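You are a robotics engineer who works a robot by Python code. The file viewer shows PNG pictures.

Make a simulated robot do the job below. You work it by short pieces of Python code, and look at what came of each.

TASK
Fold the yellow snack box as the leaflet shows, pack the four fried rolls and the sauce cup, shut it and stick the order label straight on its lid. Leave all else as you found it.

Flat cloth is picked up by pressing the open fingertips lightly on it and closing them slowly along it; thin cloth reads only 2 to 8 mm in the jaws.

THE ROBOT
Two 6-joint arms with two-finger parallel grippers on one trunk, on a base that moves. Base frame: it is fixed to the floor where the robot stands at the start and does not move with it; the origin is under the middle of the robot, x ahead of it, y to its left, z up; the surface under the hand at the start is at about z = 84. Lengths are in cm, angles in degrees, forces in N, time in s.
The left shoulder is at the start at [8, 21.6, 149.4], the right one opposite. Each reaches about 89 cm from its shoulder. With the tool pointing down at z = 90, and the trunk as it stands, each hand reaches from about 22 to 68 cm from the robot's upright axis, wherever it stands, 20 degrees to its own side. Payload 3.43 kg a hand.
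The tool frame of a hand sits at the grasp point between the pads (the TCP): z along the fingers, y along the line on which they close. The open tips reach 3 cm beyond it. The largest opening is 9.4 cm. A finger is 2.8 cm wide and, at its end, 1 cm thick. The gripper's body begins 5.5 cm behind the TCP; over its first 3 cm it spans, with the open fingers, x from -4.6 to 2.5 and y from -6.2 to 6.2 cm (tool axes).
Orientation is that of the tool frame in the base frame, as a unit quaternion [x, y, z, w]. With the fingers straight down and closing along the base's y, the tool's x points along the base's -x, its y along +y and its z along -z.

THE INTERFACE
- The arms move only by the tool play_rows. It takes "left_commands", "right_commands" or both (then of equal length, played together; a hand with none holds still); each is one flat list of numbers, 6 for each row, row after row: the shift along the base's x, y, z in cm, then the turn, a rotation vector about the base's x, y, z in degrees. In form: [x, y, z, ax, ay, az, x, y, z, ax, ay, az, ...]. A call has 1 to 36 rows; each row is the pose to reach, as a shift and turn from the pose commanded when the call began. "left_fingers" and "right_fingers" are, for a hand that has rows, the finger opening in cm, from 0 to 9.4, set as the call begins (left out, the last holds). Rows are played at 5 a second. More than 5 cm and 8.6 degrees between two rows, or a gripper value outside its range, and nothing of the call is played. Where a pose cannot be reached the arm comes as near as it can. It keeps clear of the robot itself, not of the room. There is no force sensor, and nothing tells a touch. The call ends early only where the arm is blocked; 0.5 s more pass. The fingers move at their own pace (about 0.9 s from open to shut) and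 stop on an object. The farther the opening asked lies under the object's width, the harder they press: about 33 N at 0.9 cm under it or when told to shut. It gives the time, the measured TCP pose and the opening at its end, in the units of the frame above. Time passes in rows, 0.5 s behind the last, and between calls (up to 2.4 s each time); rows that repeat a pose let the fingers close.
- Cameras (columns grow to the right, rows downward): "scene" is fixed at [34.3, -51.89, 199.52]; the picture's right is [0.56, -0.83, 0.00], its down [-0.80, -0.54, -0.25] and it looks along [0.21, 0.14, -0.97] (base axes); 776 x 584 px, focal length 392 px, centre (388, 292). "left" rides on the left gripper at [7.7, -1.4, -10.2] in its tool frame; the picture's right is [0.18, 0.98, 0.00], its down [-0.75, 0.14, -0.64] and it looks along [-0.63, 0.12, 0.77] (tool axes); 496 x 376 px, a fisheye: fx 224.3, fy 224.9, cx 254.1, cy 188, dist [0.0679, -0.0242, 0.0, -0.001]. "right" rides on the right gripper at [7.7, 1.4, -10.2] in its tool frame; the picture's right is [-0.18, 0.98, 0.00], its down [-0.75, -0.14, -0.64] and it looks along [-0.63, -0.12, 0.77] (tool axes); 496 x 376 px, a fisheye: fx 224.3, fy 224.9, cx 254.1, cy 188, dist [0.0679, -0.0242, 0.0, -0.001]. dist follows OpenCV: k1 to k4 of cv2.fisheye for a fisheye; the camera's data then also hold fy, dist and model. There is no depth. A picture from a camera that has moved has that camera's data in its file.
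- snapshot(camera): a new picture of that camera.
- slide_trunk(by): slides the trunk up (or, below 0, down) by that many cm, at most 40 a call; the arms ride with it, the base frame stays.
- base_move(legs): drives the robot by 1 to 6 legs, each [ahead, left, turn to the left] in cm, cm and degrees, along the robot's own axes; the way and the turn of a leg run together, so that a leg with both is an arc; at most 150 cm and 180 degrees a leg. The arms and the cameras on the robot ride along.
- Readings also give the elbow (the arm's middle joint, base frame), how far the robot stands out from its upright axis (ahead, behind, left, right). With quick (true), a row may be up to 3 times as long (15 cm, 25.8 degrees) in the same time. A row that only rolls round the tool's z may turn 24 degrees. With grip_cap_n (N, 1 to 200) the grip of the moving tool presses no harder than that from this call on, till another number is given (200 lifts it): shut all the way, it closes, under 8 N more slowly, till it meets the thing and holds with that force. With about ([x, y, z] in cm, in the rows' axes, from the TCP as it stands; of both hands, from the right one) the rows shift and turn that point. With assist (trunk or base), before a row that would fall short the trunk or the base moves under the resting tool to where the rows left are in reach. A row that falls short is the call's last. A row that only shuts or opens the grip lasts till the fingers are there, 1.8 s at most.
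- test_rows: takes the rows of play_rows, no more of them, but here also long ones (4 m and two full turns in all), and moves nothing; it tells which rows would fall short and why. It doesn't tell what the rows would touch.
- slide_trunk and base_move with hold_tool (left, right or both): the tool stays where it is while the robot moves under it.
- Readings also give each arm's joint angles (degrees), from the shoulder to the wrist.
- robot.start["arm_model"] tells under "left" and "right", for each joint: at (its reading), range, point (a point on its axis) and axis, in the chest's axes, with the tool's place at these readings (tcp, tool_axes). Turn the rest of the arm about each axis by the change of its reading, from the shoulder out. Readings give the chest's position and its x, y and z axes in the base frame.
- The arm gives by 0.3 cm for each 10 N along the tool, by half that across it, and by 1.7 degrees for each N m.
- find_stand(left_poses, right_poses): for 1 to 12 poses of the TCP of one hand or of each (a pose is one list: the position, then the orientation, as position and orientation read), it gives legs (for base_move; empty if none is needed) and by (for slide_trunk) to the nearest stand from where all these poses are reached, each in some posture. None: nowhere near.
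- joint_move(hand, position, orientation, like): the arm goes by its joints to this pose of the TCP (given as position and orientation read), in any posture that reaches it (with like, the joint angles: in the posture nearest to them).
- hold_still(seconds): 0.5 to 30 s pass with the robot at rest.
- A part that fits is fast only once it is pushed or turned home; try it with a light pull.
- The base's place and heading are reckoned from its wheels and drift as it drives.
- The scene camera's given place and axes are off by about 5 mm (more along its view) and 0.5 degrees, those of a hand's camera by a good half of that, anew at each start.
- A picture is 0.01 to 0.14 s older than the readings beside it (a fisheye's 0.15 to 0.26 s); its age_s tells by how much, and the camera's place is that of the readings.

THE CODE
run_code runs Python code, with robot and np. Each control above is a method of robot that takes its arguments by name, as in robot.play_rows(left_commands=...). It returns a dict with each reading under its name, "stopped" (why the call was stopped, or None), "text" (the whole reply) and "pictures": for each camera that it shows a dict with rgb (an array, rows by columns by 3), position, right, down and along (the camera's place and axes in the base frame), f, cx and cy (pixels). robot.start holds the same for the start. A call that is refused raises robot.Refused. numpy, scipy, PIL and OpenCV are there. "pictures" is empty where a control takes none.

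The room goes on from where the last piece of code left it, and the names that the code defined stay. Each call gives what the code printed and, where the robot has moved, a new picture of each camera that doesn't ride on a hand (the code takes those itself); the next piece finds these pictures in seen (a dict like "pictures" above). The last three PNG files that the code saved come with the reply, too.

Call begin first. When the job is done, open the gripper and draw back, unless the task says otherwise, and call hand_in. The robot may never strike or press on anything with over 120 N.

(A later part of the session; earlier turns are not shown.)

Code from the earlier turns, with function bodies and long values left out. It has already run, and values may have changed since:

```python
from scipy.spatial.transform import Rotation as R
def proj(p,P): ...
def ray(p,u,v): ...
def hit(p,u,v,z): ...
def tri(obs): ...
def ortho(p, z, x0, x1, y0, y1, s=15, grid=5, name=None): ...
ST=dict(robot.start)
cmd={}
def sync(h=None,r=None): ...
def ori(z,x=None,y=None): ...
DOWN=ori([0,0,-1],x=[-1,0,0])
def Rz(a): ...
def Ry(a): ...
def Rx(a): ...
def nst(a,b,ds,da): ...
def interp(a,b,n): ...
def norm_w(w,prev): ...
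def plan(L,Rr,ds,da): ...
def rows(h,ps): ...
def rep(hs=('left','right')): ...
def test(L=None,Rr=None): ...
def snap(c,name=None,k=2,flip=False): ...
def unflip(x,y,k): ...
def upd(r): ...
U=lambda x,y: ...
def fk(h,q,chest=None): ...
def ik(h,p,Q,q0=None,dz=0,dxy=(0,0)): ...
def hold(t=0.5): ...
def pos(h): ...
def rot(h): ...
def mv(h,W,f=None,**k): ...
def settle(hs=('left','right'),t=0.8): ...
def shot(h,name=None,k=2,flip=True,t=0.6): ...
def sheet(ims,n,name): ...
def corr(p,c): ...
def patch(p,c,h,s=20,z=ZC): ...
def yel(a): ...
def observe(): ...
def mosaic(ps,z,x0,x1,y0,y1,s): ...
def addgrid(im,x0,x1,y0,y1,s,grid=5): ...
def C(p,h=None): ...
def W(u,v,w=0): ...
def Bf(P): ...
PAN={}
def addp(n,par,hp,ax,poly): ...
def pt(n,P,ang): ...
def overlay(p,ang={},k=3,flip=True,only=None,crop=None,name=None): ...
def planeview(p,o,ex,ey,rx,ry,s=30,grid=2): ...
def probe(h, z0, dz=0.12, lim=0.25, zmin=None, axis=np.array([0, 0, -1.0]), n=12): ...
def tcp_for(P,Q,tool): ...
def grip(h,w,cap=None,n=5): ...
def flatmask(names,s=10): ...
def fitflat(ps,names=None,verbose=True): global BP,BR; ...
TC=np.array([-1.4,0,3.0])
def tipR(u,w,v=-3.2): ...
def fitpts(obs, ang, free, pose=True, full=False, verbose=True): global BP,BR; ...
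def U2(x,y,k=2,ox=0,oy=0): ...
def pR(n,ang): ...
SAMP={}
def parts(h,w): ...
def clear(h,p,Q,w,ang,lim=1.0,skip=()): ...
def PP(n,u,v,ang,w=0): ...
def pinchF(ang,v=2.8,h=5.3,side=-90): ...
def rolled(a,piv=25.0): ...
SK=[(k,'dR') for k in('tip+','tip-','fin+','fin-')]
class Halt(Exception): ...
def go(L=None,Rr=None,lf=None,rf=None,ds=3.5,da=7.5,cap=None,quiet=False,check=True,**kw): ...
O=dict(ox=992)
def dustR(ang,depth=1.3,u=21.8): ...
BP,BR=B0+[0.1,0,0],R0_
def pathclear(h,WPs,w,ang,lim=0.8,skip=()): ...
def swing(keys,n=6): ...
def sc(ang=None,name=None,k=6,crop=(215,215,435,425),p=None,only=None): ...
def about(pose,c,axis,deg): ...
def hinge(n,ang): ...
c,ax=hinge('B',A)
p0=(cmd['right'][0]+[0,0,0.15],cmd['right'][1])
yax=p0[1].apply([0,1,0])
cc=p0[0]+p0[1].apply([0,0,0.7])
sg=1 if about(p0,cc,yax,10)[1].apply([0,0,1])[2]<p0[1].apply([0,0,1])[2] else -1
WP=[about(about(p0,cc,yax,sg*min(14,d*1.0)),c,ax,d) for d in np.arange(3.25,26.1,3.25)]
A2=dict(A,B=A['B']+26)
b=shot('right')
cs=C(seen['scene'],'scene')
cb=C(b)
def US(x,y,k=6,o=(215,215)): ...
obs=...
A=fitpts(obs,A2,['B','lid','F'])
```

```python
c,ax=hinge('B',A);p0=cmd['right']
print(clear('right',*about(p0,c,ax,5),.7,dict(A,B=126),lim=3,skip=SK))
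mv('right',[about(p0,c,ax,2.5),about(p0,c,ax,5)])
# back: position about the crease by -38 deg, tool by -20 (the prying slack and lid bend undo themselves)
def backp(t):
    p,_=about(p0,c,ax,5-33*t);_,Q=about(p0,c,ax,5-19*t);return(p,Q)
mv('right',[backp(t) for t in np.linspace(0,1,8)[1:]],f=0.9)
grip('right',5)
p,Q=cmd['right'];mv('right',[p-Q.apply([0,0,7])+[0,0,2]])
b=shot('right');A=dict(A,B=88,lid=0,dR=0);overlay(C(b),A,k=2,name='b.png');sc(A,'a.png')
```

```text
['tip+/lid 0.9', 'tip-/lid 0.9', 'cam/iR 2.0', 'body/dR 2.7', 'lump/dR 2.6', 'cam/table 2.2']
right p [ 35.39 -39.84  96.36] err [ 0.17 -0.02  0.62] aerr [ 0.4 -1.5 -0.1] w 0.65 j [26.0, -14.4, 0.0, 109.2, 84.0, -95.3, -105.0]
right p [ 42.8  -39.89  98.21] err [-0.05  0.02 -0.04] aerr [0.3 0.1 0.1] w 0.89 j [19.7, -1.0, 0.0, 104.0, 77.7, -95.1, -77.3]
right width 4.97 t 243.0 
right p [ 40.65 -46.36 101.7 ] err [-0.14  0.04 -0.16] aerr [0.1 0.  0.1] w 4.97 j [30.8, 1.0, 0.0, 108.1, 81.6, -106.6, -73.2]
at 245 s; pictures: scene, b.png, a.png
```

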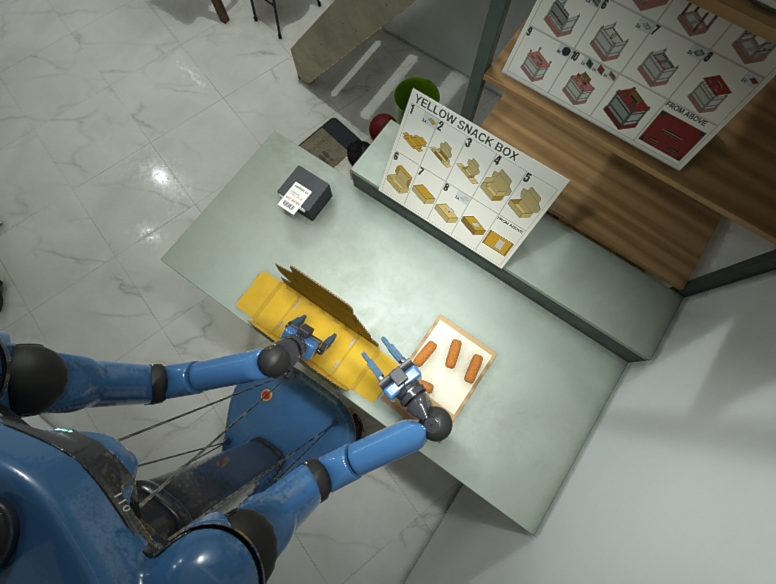

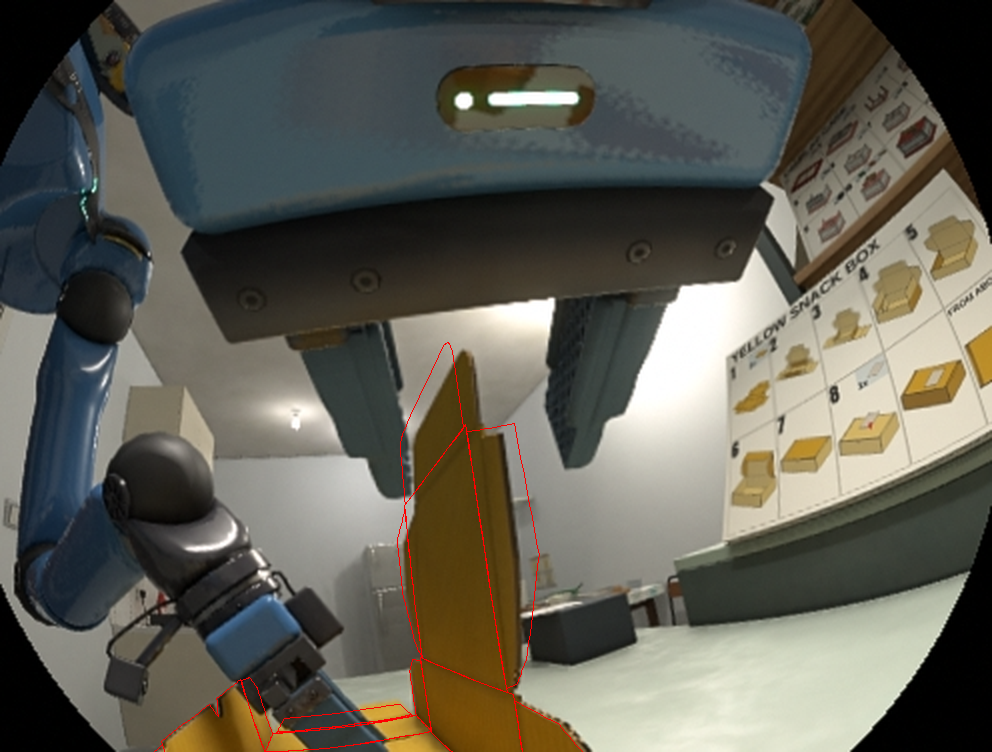

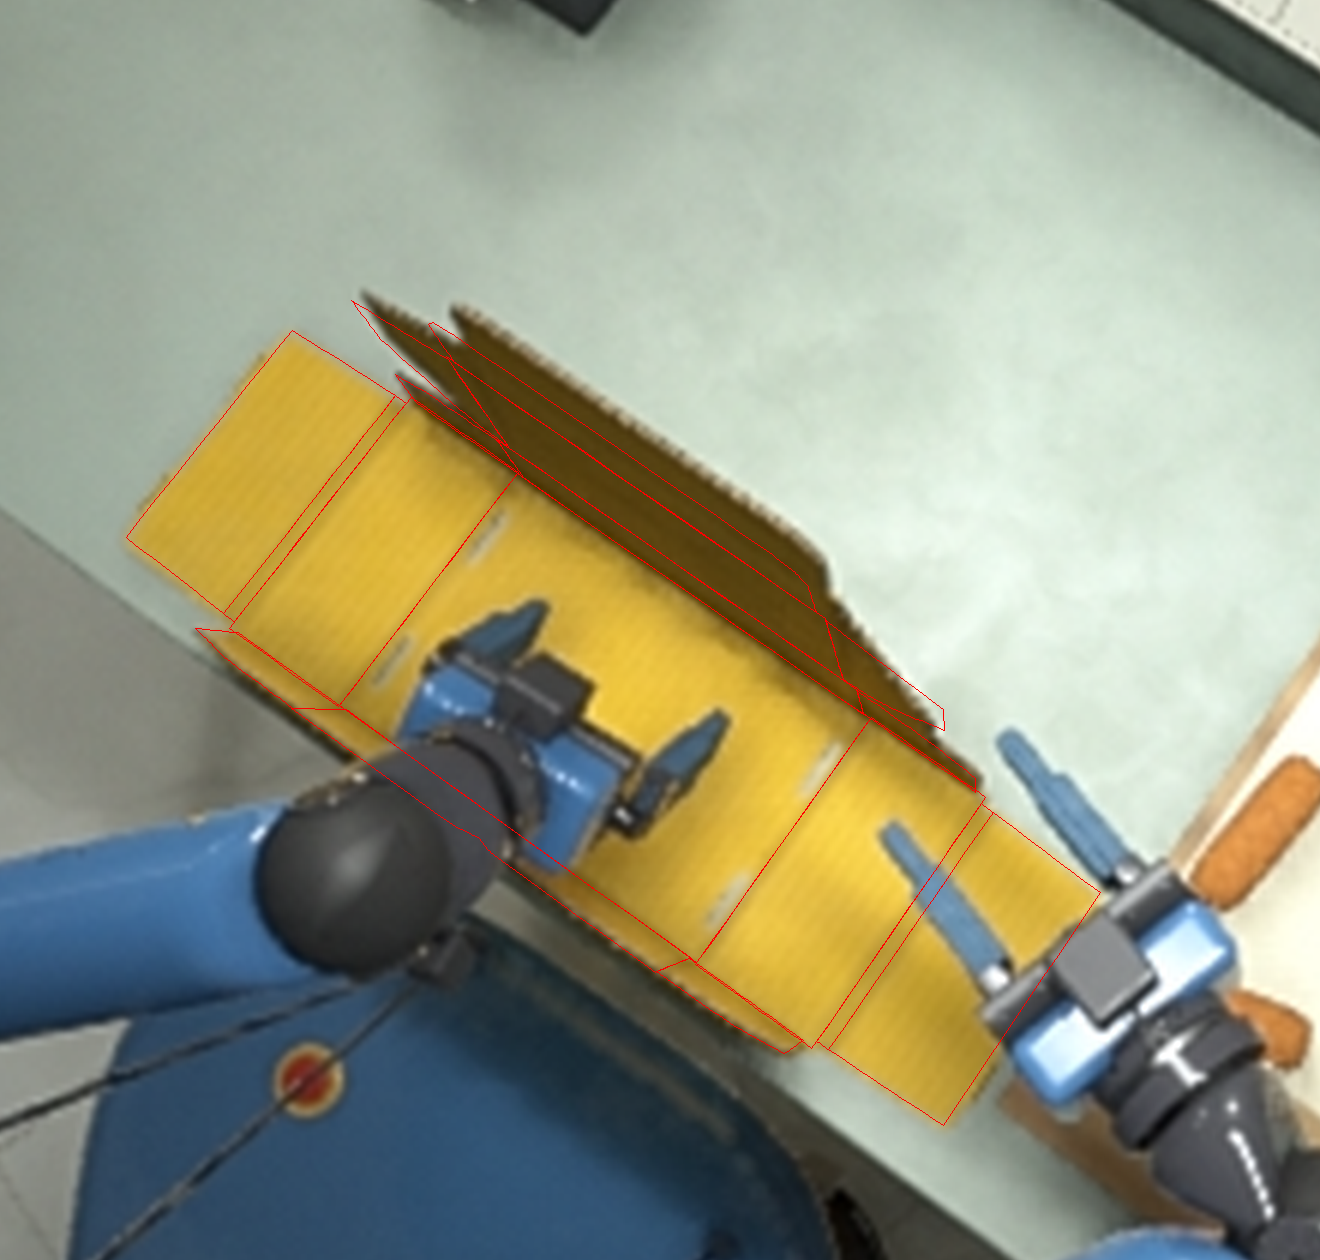

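```python
ANG=dict(F=81,B=87.5,lid=-4,dR=14)
def earpath(sg,e,tilt=40,yaw_end=25,vend=8.7,w=4.6):
    out=[]
    for u,v,yw in[(10.2,14.3,0),(7.5,14.3,0),(4.5,14.3,.3),(2.8,13,.7),(2.3,11,1),(2.1,vend,1)]:
        Q=BR*Rz(sg*yaw_end*yw*(1 if e>0 else 0))*Rz(-sg*90)*Ry(-tilt)*DOWN
        uu=e*u-(0.7 if e<0 else 0)*(1 if u>7 else 0)
        out.append((tcp_for(W(uu,sg*v,w),Q,TC),Q))
    return out
def earang(h,pose,n,ang,w=0):
    # least angle of panel n at which its thick outer side is clear of the hand
    PS=parts(h,w)
    for a in np.arange(150,-10,-1.):
        L=pose[1].inv().apply(pt(n,SAMP[n]+[0,0,-0.6],dict(ang,**{n:a}))-pose[0])
        for k,(lo,hi) in PS.items():
            if ((L>lo)&(L<hi)).all(1).any(): return a+1,k
    return None
for e,n in((1,'eBR'),(-1,'eFR')):
    P=earpath(-1,e);q=ST['right_joint angles']
    for w_ in P:
        s=ik('right',*w_,q);print(n,np.round(w_[0],1),s,earang('right',w_,n,ANG),[c for c in clear('right',*w_,0,ANG,lim=1.5) if n not in c])
print(earpath(-1,1)[-1][1].apply([0,0,1]))
```

```text
eBR [ 46.3 -43.5  90.1] (array([  13.,   12.,    0.,   93.,   42., -109.,  -89.]), 0.0) None []
eBR [ 43.6 -43.5  90.1] (array([  13.,    8.,    0.,   98.,   42., -111.,  -89.]), 0.0) (np.float64(21.0), 'tip+') []
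eBR [ 40.2 -43.4  90.1] (array([  15.,    1.,    0.,  108.,   42., -108.,  -83.]), 0.0) (np.float64(51.0), 'tip+') []
eBR [ 38.  -41.9  90.1] (array([  14.,   -7.,    0.,  116.,   41., -101.,  -74.]), 0.0) (np.float64(71.0), 'tip+') []
eBR [ 37.1 -39.8  90.1] (array([  9., -12.,   0., 120.,  38., -94., -66.]), 0.0) (np.float64(93.0), 'tip+') []
eBR [ 37.  -37.5  90.1] (array([  4., -12.,   0., 121.,  37., -91., -62.]), 0.0) (np.float64(114.0), 'tip+') []
eFR [ 25.2 -43.2  90.1] (array([  23.,  -21.,    0.,  127.,   41., -115.,  -97.]), 0.68) None []
eFR [ 27.9 -43.3  90.1] (array([  21.,  -16.,    0.,  124.,   42., -115.,  -94.]), 0.48) (np.float64(18.0), 'tip-') []
eFR [ 31.6 -43.3  90.1] (array([  19.,  -10.,    0.,  118.,   43., -115.,  -91.]), 0.19) (np.float64(54.0), 'tip-') []
eFR [ 33.3 -42.   90.1] (array([  15.,   -8.,    0.,  116.,   43., -114.,  -89.]), 0.0) (np.float64(72.0), 'tip-') []
eFR [ 33.8 -40.   90.1] (array([  11.,   -8.,    0.,  116.,   43., -111.,  -86.]), 0.0) (np.float64(92.0), 'tip-') []
eFR [ 34.  -37.7  90.1] (array([   7.,   -8.,    0.,  117.,   42., -108.,  -82.]), 0.0) (np.float64(115.0), 'tip+') []
[ 0.2781256   0.57950157 -0.76604444]
at 245 s; pictures: none, as the robot has not moved
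```

```python
mv('left',[cmd['left'][0]+[0,0,1.5]])
r=robot.slide_trunk(by=7,hold_tool='both');upd(r);print(r['stopped']);settle()
QP=BR*Ry(-30)*DOWN;pP=tcp_for(W(0.3,2,0.11),QP,[1.4,0,3]);print(clear('left',pP,QP,9.4,ANG,lim=2))
mv('left',[(pP+[0,0,0.8],QP)]);mv('left',[pP+[0,0,-0.8]])
P=earpath(-1,1,vend=8.0)
WP=[(P[0][0]+[0,-2,7],P[0][1]),P[0]]
pathclear('right',WP,5,ANG,lim=1.5)
mv('right',WP,f=0)
mv('right',P[1:],ds=0.8)
b=shot('right');A=dict(ANG,eBR=122);ims=[overlay(C(b),A,k=2)];rep(['left'])
p,Q=P[-1];mv('right',[p+BR.apply([0,-4,0]),p+BR.apply([-1,-7,3])],ds=1.5)
b=shot('right');A=dict(ANG,eBR=85);ims.append(overlay(C(b),A,k=2));sheet(ims,2,'b.png');sc(A,'a.png')
```

```text
left p [ 36.81 -25.94  88.22] err [-0.05 -0.03 -0.18] aerr [-0.1  0.1  0.1] w 9.36 j [-46.1, -6.4, 0.0, 114.6, -24.1, -85.5, 45.8]
None
['tip+/base 0.0', 'tip-/base 0.0', 'tip+/table 0.2', 'tip-/table 0.2']
left p [ 36.41 -23.99  88.17] err [ 0.11  0.08 -0.15] aerr [ 0.  -0.3 -0.3] w 9.36 j [-42.1, -9.8, 0.0, 106.8, -20.1, -74.3, 42.7]
left p [ 36.33 -23.95  87.6 ] err [0.03 0.12 0.88] aerr [-0.1 -1.1 -0.4] w 9.36 j [-42.5, -9.8, 0.0, 105.0, -21.1, -72.1, 43.9]
right clear: {'tip+/dR': (0.6, '8/19'), 'tip+/eBR': (-0.5, '19/19'), 'fin+/eBR': (0.5, '19/19')}
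right p [ 46.12 -43.45  90.12] err [-0.15  0.03  0.01] aerr [-0.2 -0.2 -0.1] w 0.03 j [12.8, 11.5, 0.0, 82.2, 39.6, -100.5, -97.0]
right p [ 36.66 -37.03  90.36] err [-0.31 -0.23  0.25] aerr [ 0.4 -0.8 -0.6] w 0.03 j [3.9, -14.1, 0.0, 110.2, 37.6, -80.3, -69.2]
left p [ 36.24 -23.92  87.58] err [-0.06  0.15  0.86] aerr [ 0.1 -0.6 -0.2] w 9.38 j [-42.4, -10.0, 0.0, 105.4, -20.7, -72.8, 43.8]
right p [ 35.49 -43.82  93.15] err [-0.41 -0.04  0.04] aerr [-0.1 -0.4 -0.2] w 0.03 j [18.3, -13.4, 0.0, 114.9, 39.7, -93.9, -77.0]
at 259 s; pictures: scene, b.png, a.png
```

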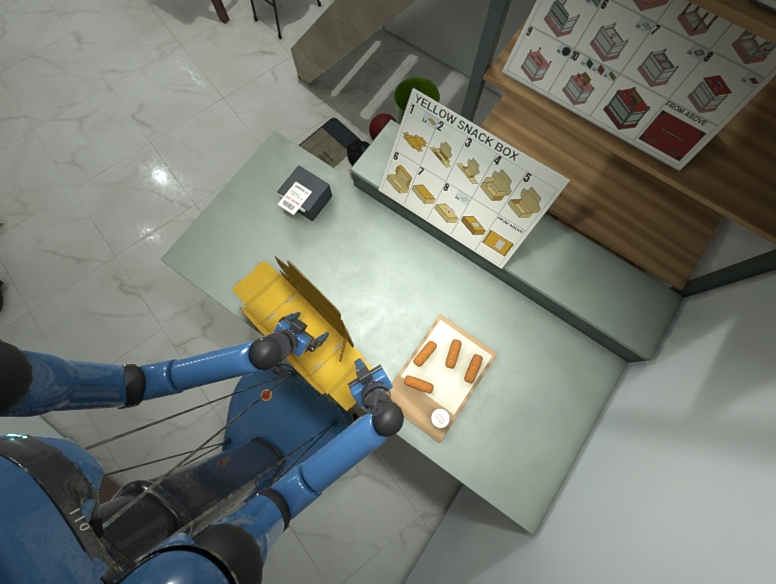

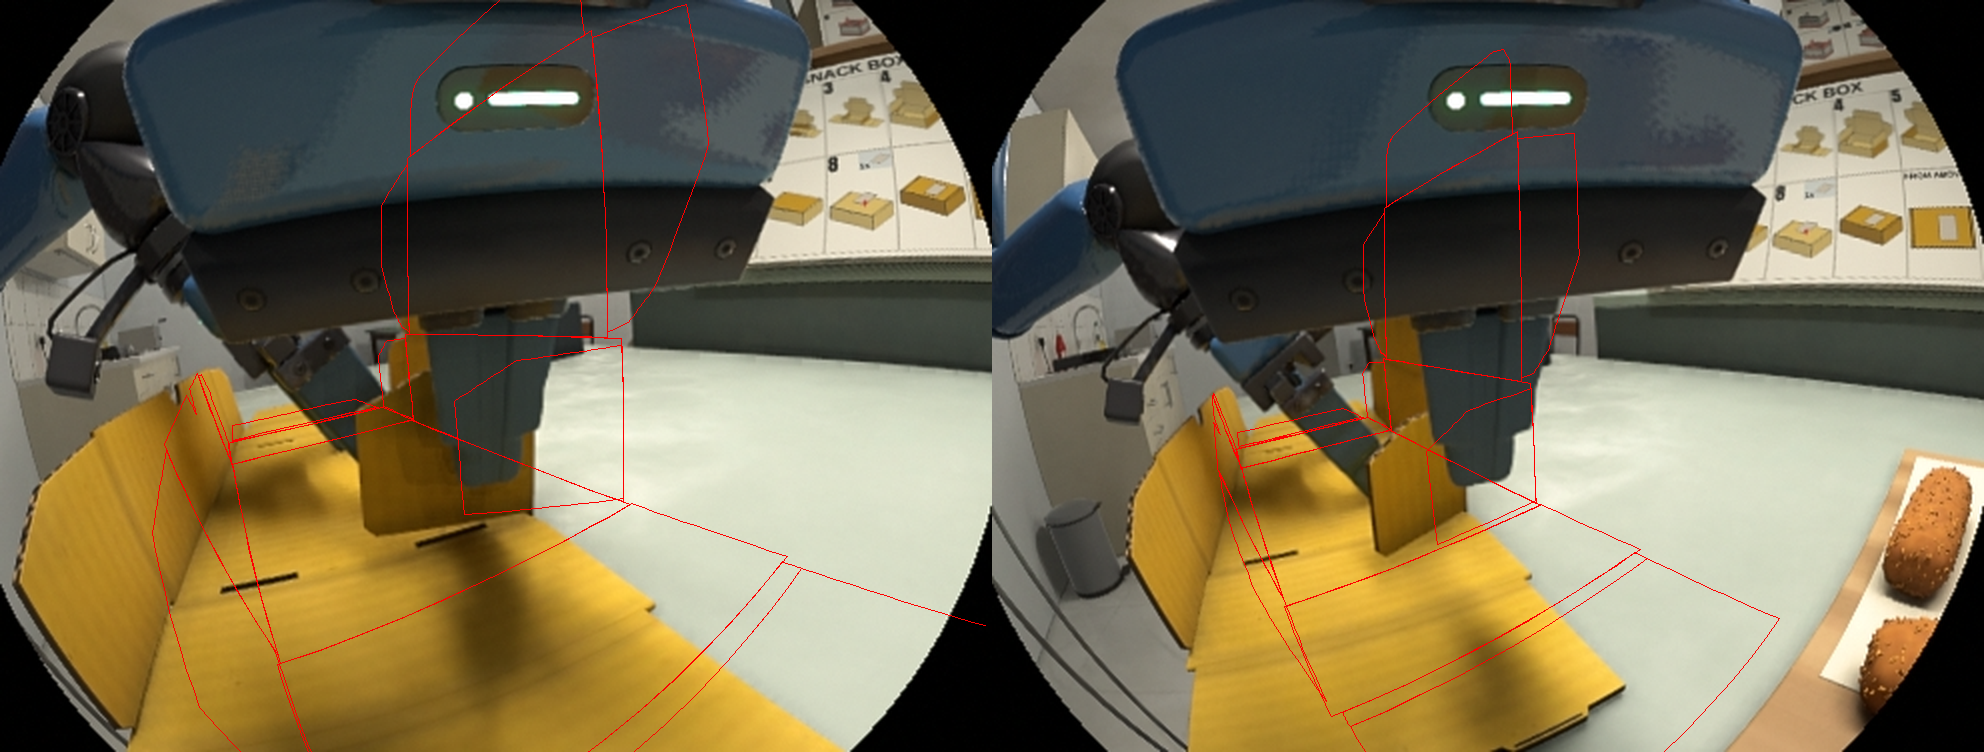

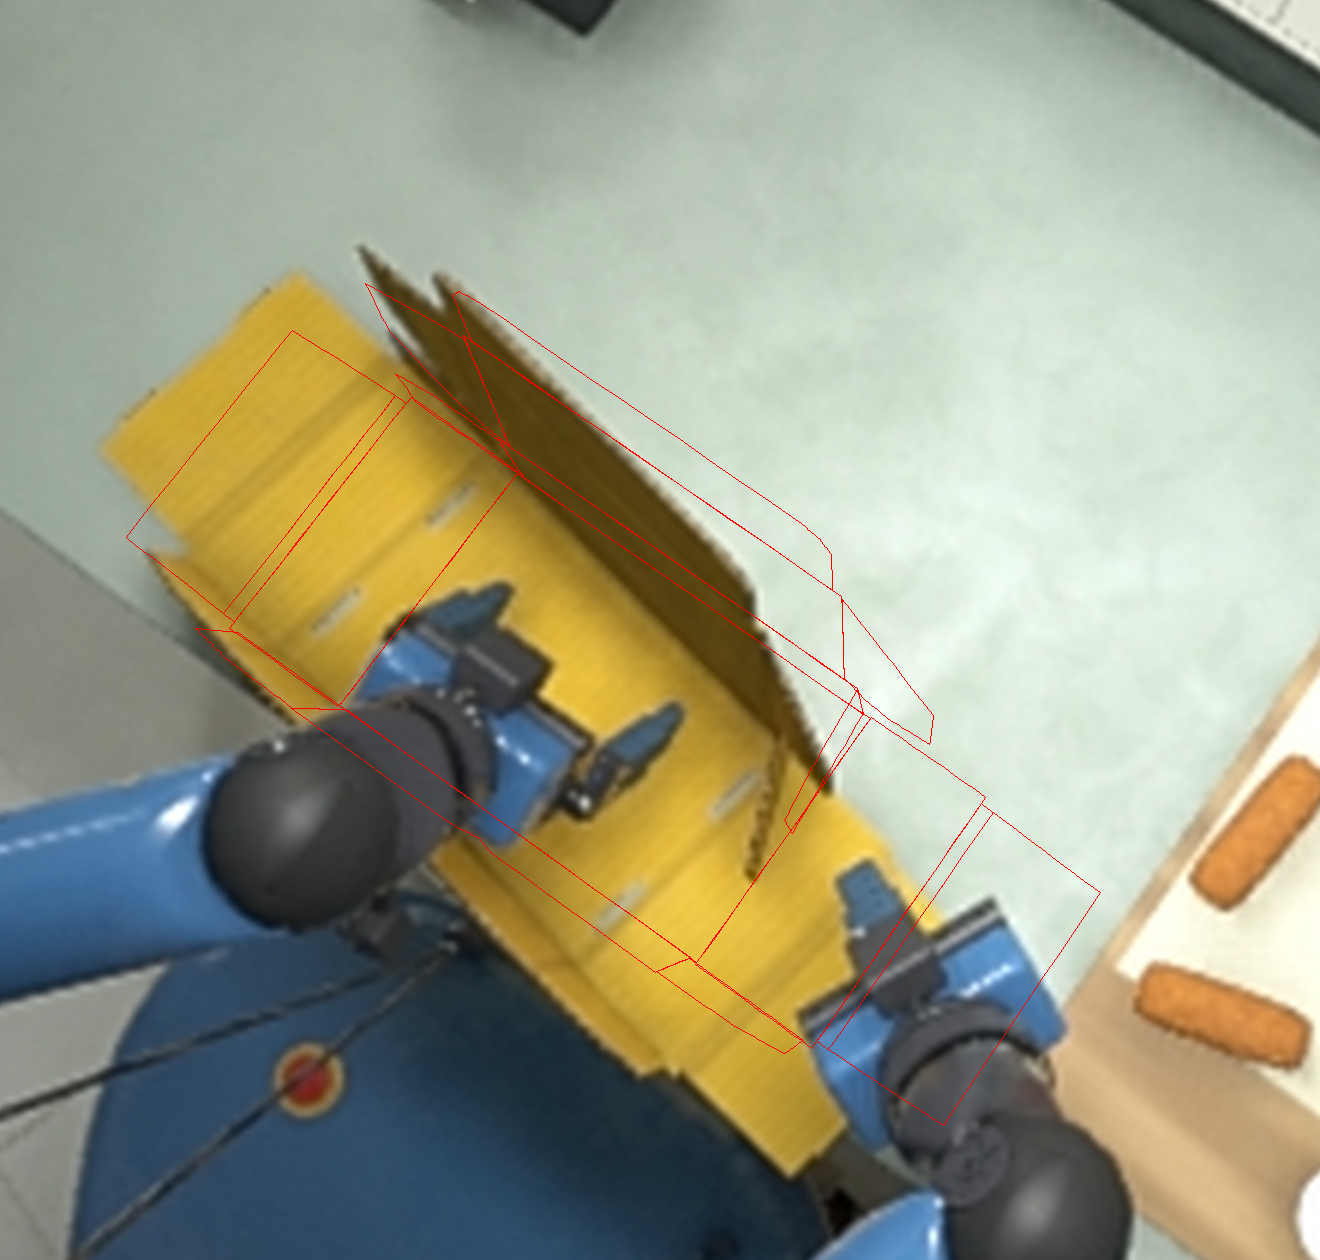

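```python
cs=C(seen['scene'],'scene');cb=C(b)
obs=[(cs,'iL',(6.6,25.05),US(297,269)),(cs,'iL',(-6.6,25.05),US(98,450)),(cs,'iR',(-6.6,-25.05),US(791,1178)),(cs,'base',(-3.8,-10.24),US(621,905)),(cs,'base',(3.8,-10.24),US(733,795)),(cs,'base',(3.8,10.24),US(451,505)),(cs,'base',(-3.8,10.24),US(336,610)),(cs,'dL',(25.6,15.65),US(360,246)),
(cb,'iR',(6.6,-25.05),U2(1623,686,**O)),(cb,'oR',(7.25,-17.85),U2(1530,575,**O)),(cb,'eBR',(7.3,-17.3),U2(1376,556,**O)),(cb,'eBR',(12.1,-17.3),U2(1369,455,**O)),(cb,'eFR',(-12.1,-17.3),U2(1127,561,**O)),(cb,'base',(-3.8,-10.24),U2(1271,558,**O))]
ANG=fitpts(obs,dict(ANG,eBR=55),['F','B','eBR'])
overlay(cb,ANG,k=2,name='b.png');sc(ANG,'a.png',p=seen['scene'])
```

```text
fit {'F': np.float64(80.3), 'B': np.float64(83.4), 'eBR': np.float64(59.2)} [ 34.68 -22.78  84.11] [-10.29   0.    -0.  ] res [0.7 0.2 1.3 0.4 0.6 0.4 0.5 3.6 0.9 0.5 0.3 1.8 2.  0.2]
at 259 s; pictures: b.png, a.png
```

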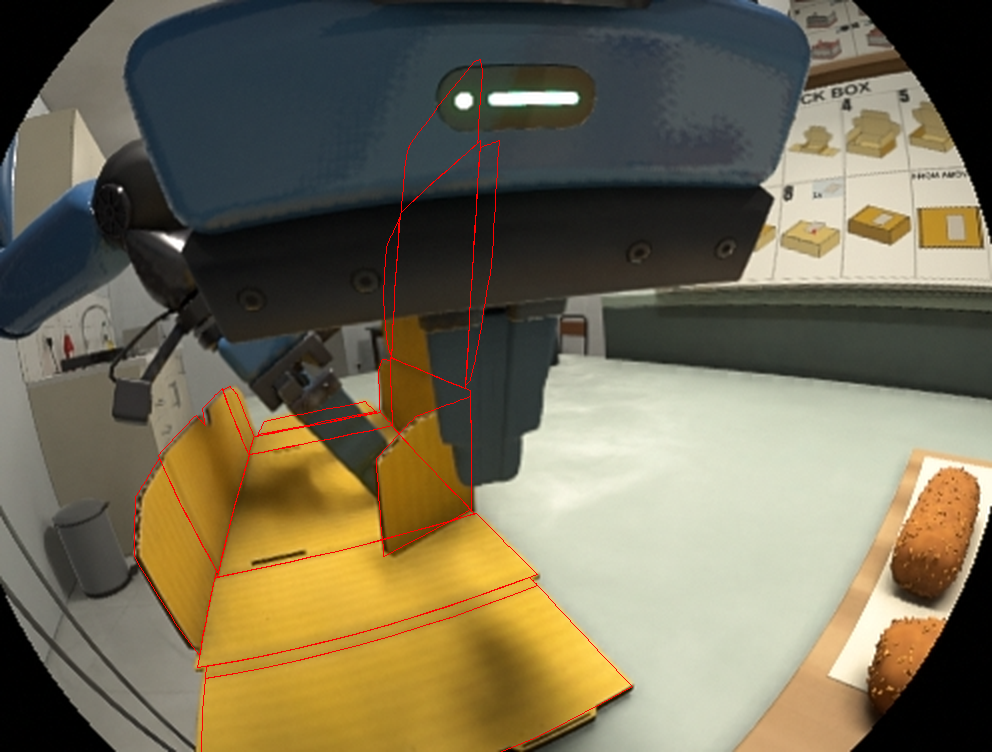

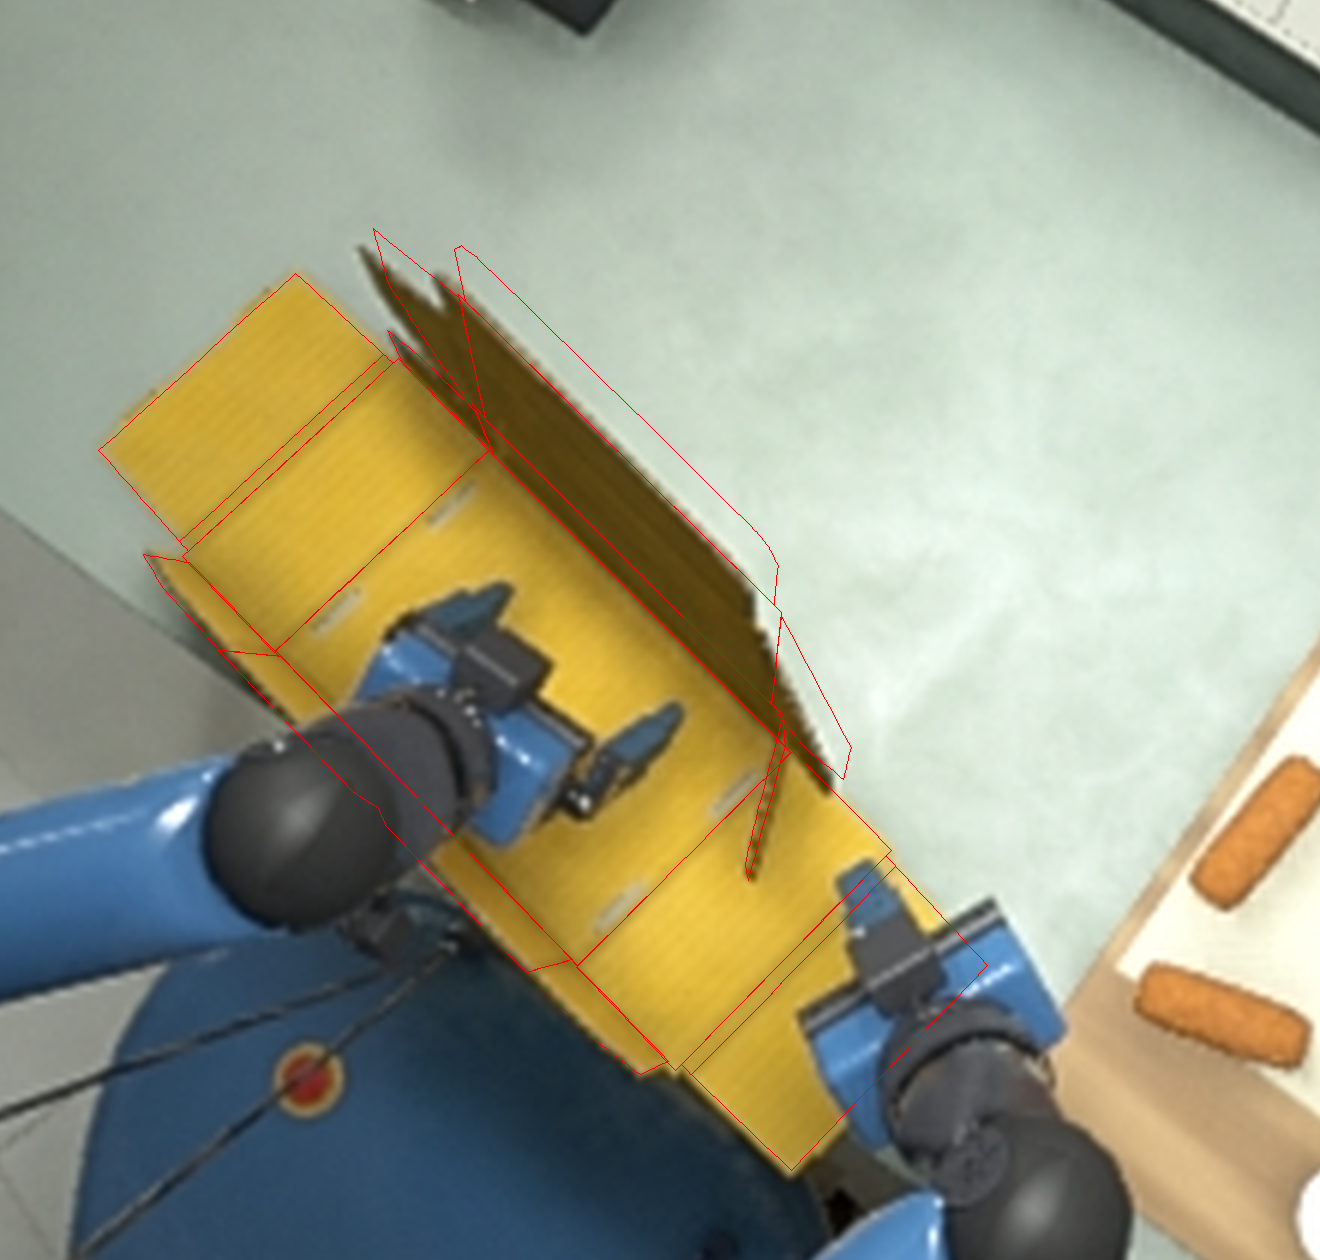

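```python
ANG['B']=87
def pinchF(ang,v=-2.8,h=4.6,sg=1,tilt=25):
    # sg=+1: left hand, leaning to the left, camera on the left
    r=pR('F',ang);z=r.apply([np.cos(np.radians(tilt)),-sg*np.sin(np.radians(tilt)),0]);x=r.apply([0,sg,0])
    return PP('F',-7.15-h,v,ang,w=-0.25),ori(z,x=x)
mv('right',[cmd['right'][0]+[2,-3,4]])
pF,QF=pinchF(ANG);zF=QF.apply([0,0,1])
WP=[cmd['left'][0]+[0,0,3],cmd['left'][0]+[-1.5,0,10.5],(pF-zF*7+[0,0,1.5],QF),(pF,QF)]
pathclear('left',WP[:2],9.4,ANG,lim=1.2);pathclear('left',WP,3.5,ANG,lim=1.2)
mv('left',WP[:2]);mv('left',WP[2:],f=3.5)
a=shot('left');overlay(C(a),ANG,k=2,name='b.png')
```

```text
right p [ 37.6  -46.98  97.07] err [-0.3  -0.2  -0.04] aerr [-0.1 -0.3 -0.1] w 0.03 j [22.8, -7.6, 0.0, 116.9, 41.1, -102.5, -75.2]
left clear: {'tip+/base': (0.2, '1/11'), 'tip-/base': (0.2, '1/11'), 'tip+/table': (0.4, '1/11'), 'tip-/table': (0.4, '1/11')}
left clear: {'tip+/base': (0.2, '1/45'), 'tip-/base': (0.2, '1/45'), 'tip+/table': (0.4, '1/45'), 'tip-/table': (0.4, '1/45')}
left p [ 34.93 -24.04  97.34] err [0.13 0.03 0.12] aerr [ 0.1 -0.3 -0.2] w 9.41 j [-44.2, -9.3, 0.0, 122.8, -20.3, -90.5, 39.0]
left p [ 26.13 -24.1   88.58] err [-0.01 -0.03 -0.02] aerr [ 0.1 -0.   0.1] w 3.54 j [-28.1, -19.7, 0.0, 116.5, 21.2, -80.4, -74.9]
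at 266 s; pictures: scene, b.png
```

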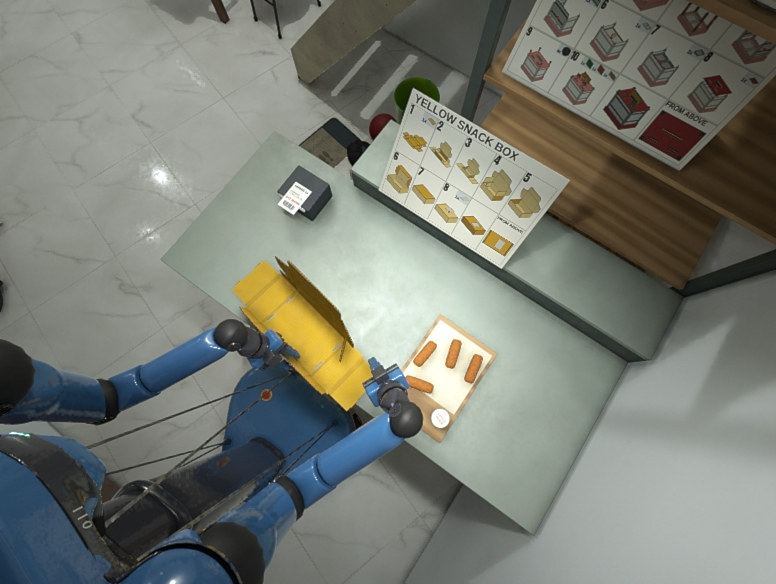

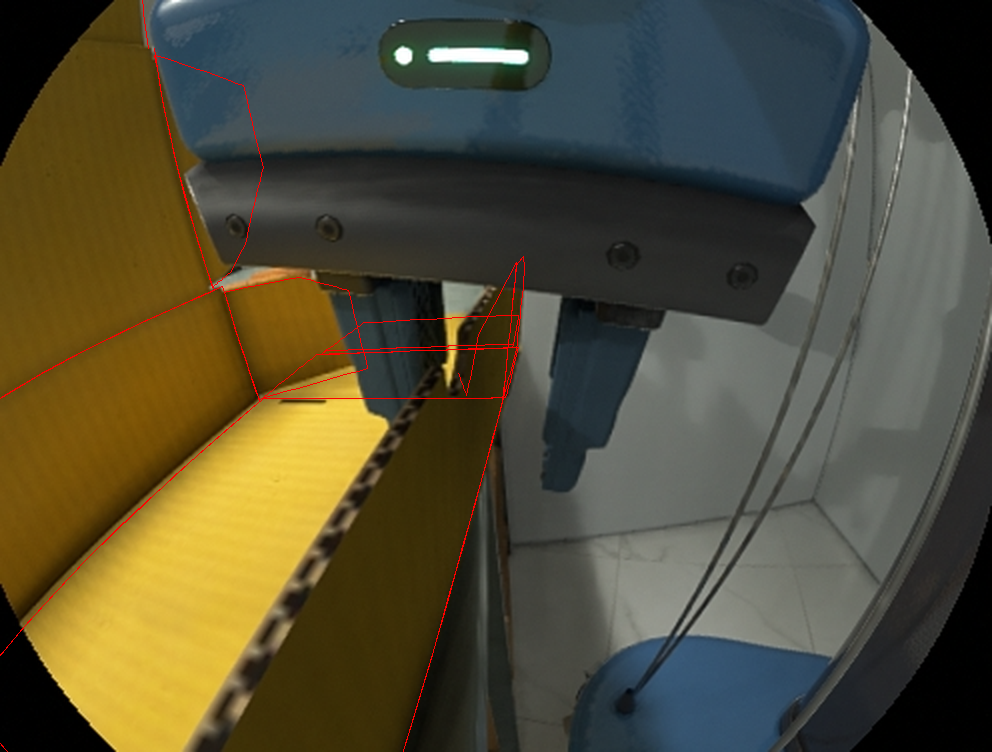

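```python
ANG['F']=84.5
mv('left',[pinchF(ANG)]);grip('left',0,cap=200,n=6)
mv('left',[cmd['left'][0]+[0,0,0.2]])
BP=np.array([42.,-22.5,84.11]);BR=Rz(0);ANG['F']=88
pF,QF=pinchF(ANG)
go(L=[(pF+[0,0,0.2],QF)],Rr=[cmd['right'][0]+[5,2,0]],ds=0.9,da=2)
mv('left',[pF+[0,0,-0.25]])
a=shot('left');b=shot('right',t=0)
sheet([overlay(C(a),ANG,k=2),overlay(C(b),ANG,k=2)],2,'b.png');sc(ANG,'a.png',crop=(215,190,435,400))
```

```text
left p [ 26.66 -24.16  88.69] err [ 0.19 -0.03  0.03] aerr [-0.1  0.1  0. ] w 3.54 j [-26.6, -17.2, 0.0, 115.2, 22.6, -85.5, -74.1]
left width 0.71 t 268.1 
left p [ 26.51 -23.97  88.89] err [0.04 0.16 0.03] aerr [-0.2  0.1 -0. ] w 0.71 j [-26.6, -17.2, 0.0, 115.4, 22.6, -85.9, -74.0]
left p [ 34.59 -25.21  88.88] err [ 0.15  0.09 -0.02] aerr [-0.2 -0.4  0. ] w 0.71 j [-23.0, -5.7, 0.0, 105.3, 22.2, -87.3, -66.2]
right p [ 42.74 -44.8   97.12] err [-0.16 -0.02  0.01] aerr [-0.1 -0.2 -0.2] w 0.03 j [16.3, -1.4, 0.0, 110.8, 39.9, -98.7, -70.4]
left p [ 34.48 -25.27  88.75] err [0.04 0.03 0.3 ] aerr [-0.2 -0.6  0.1] w 0.71 j [-23.0, -5.8, 0.0, 105.1, 22.2, -86.8, -66.4]
at 273 s; pictures: scene, b.png, a.png
```

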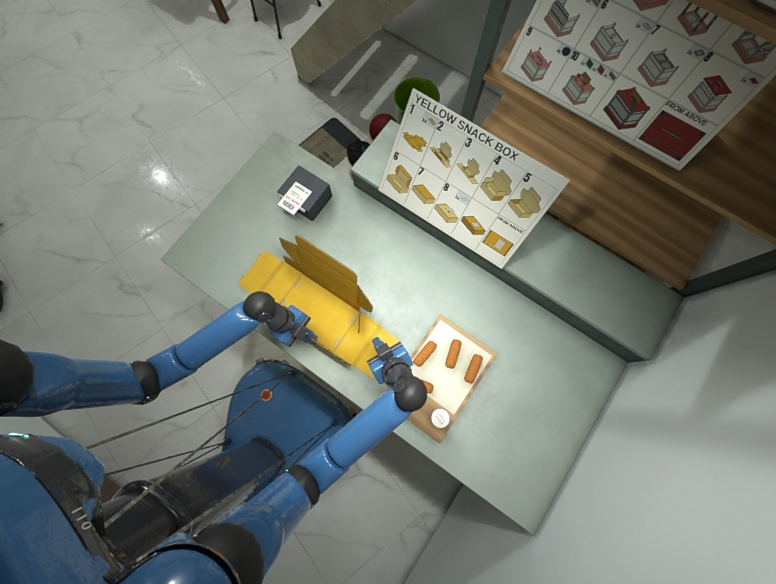

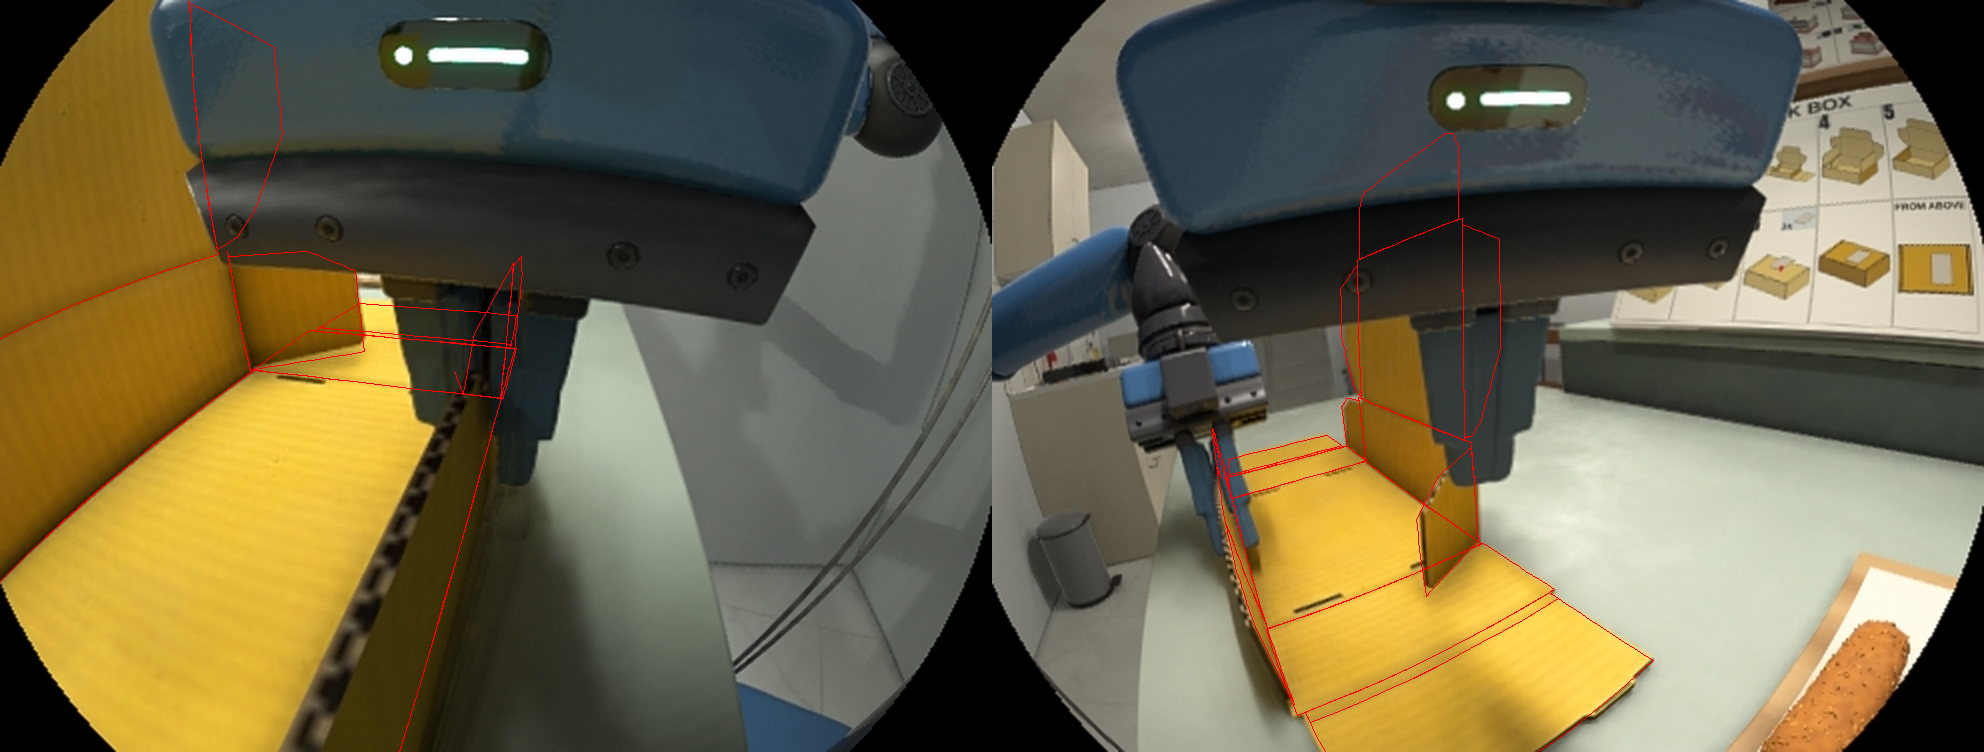

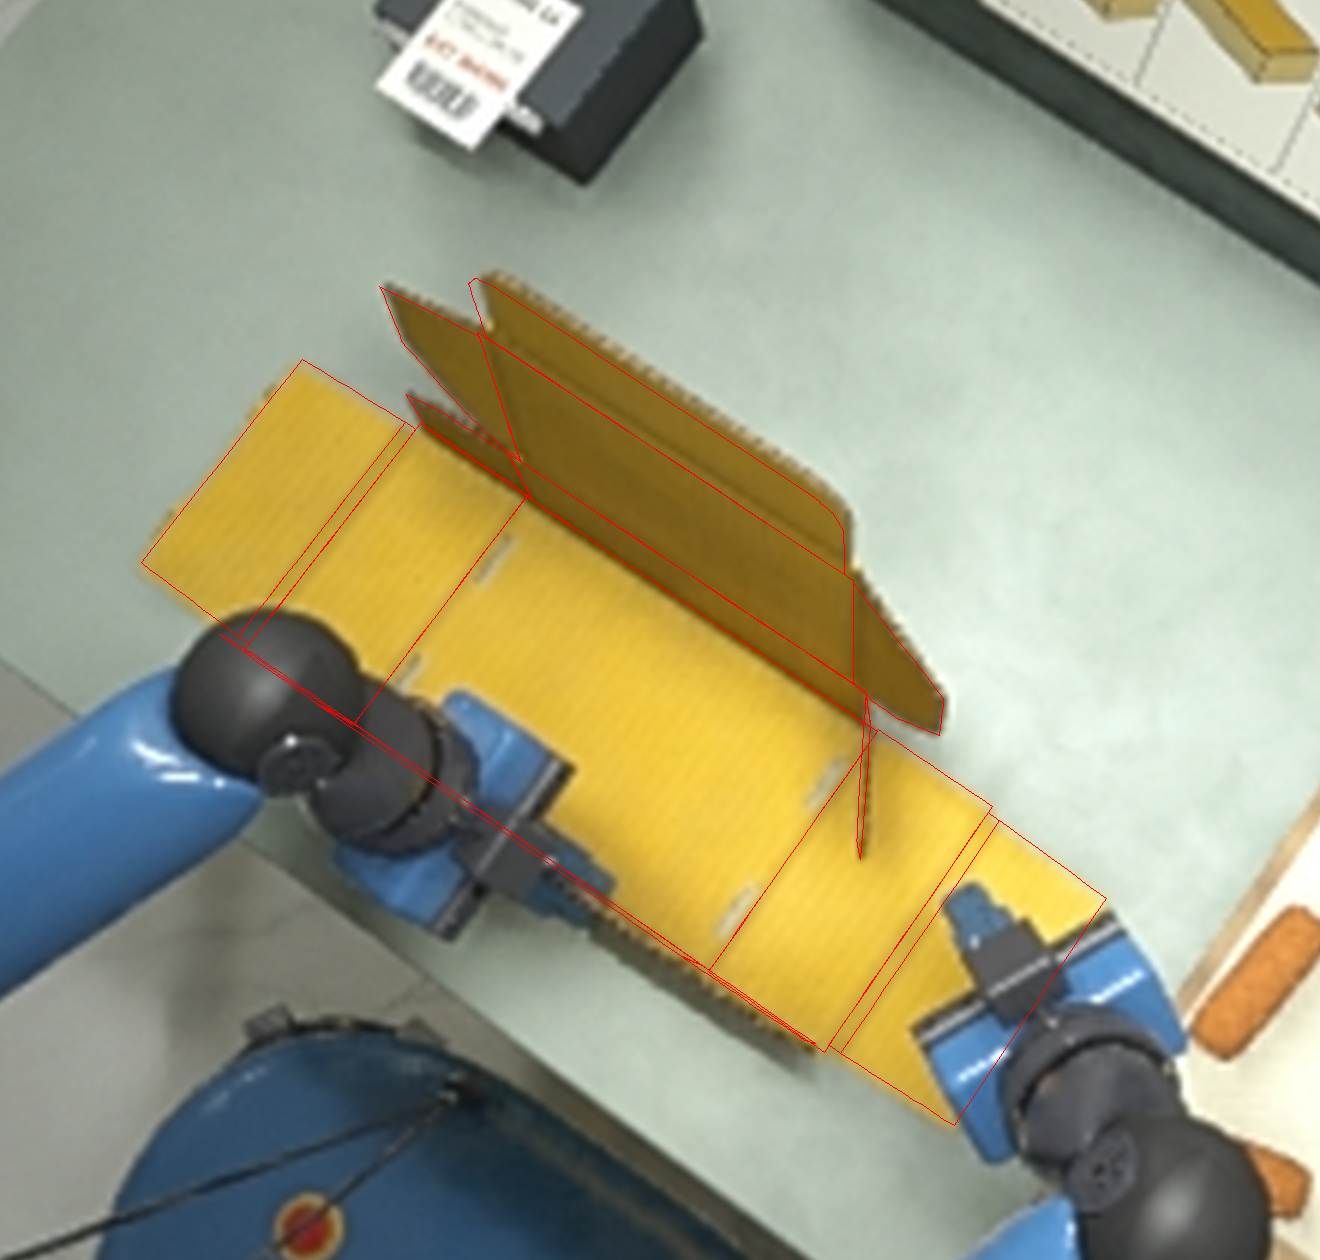

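```python
ANG['F']=85
P=earpath(-1,1,vend=8.0,w=4.2)
p,Q=P[3]
WP=[(p+[0.5,-3.5,1.5],Q),(p+[0.3,-2,0],Q)]
pathclear('right',WP,0,ANG,lim=1.2)
mv('right',WP);mv('right',P[3:],ds=0.7)
b=shot('right');A=dict(ANG,eBR=121);ims=[overlay(C(b),A,k=2)];rep(['left']);ims.append(overlay(C(shot('left',t=0)),A,k=2))
p,Q=P[-1];mv('right',[p+BR.apply([0,-4,0]),p+BR.apply([-1,-7,3])],ds=1.5)
b=shot('right');A=dict(ANG,eBR=85);ims.append(overlay(C(b),A,k=2));a=shot('left',t=0);ims.append(overlay(C(a),A,k=2));sheet(ims,2,'b.png')
```

```text
right clear: {'tip+/eBR': (0.8, '10/10')}
right p [ 44.04 -40.67  89.79] err [-0.16 -0.31  0.08] aerr [-0.  -0.2 -0. ] w 0.03 j [9.4, 1.1, 0.0, 94.6, 39.6, -88.9, -80.0]
right p [ 42.58 -33.49  90.  ] err [-0.25 -0.27  0.29] aerr [-0.2 -0.2 -0.1] w 0.03 j [-3.5, -4.5, 0.0, 100.9, 35.1, -77.1, -63.5]
left p [ 34.58 -25.27  88.77] err [0.14 0.03 0.32] aerr [-0.2 -0.2  0.2] w 0.71 j [-22.9, -5.4, 0.0, 104.7, 22.3, -87.3, -66.3]
right p [ 41.55 -40.45  92.92] err [-0.28 -0.23  0.21] aerr [-0.2 -0.3  0. ] w 0.03 j [9.2, -5.4, 0.0, 107.2, 38.0, -88.8, -70.6]
at 280 s; pictures: scene, b.png
```

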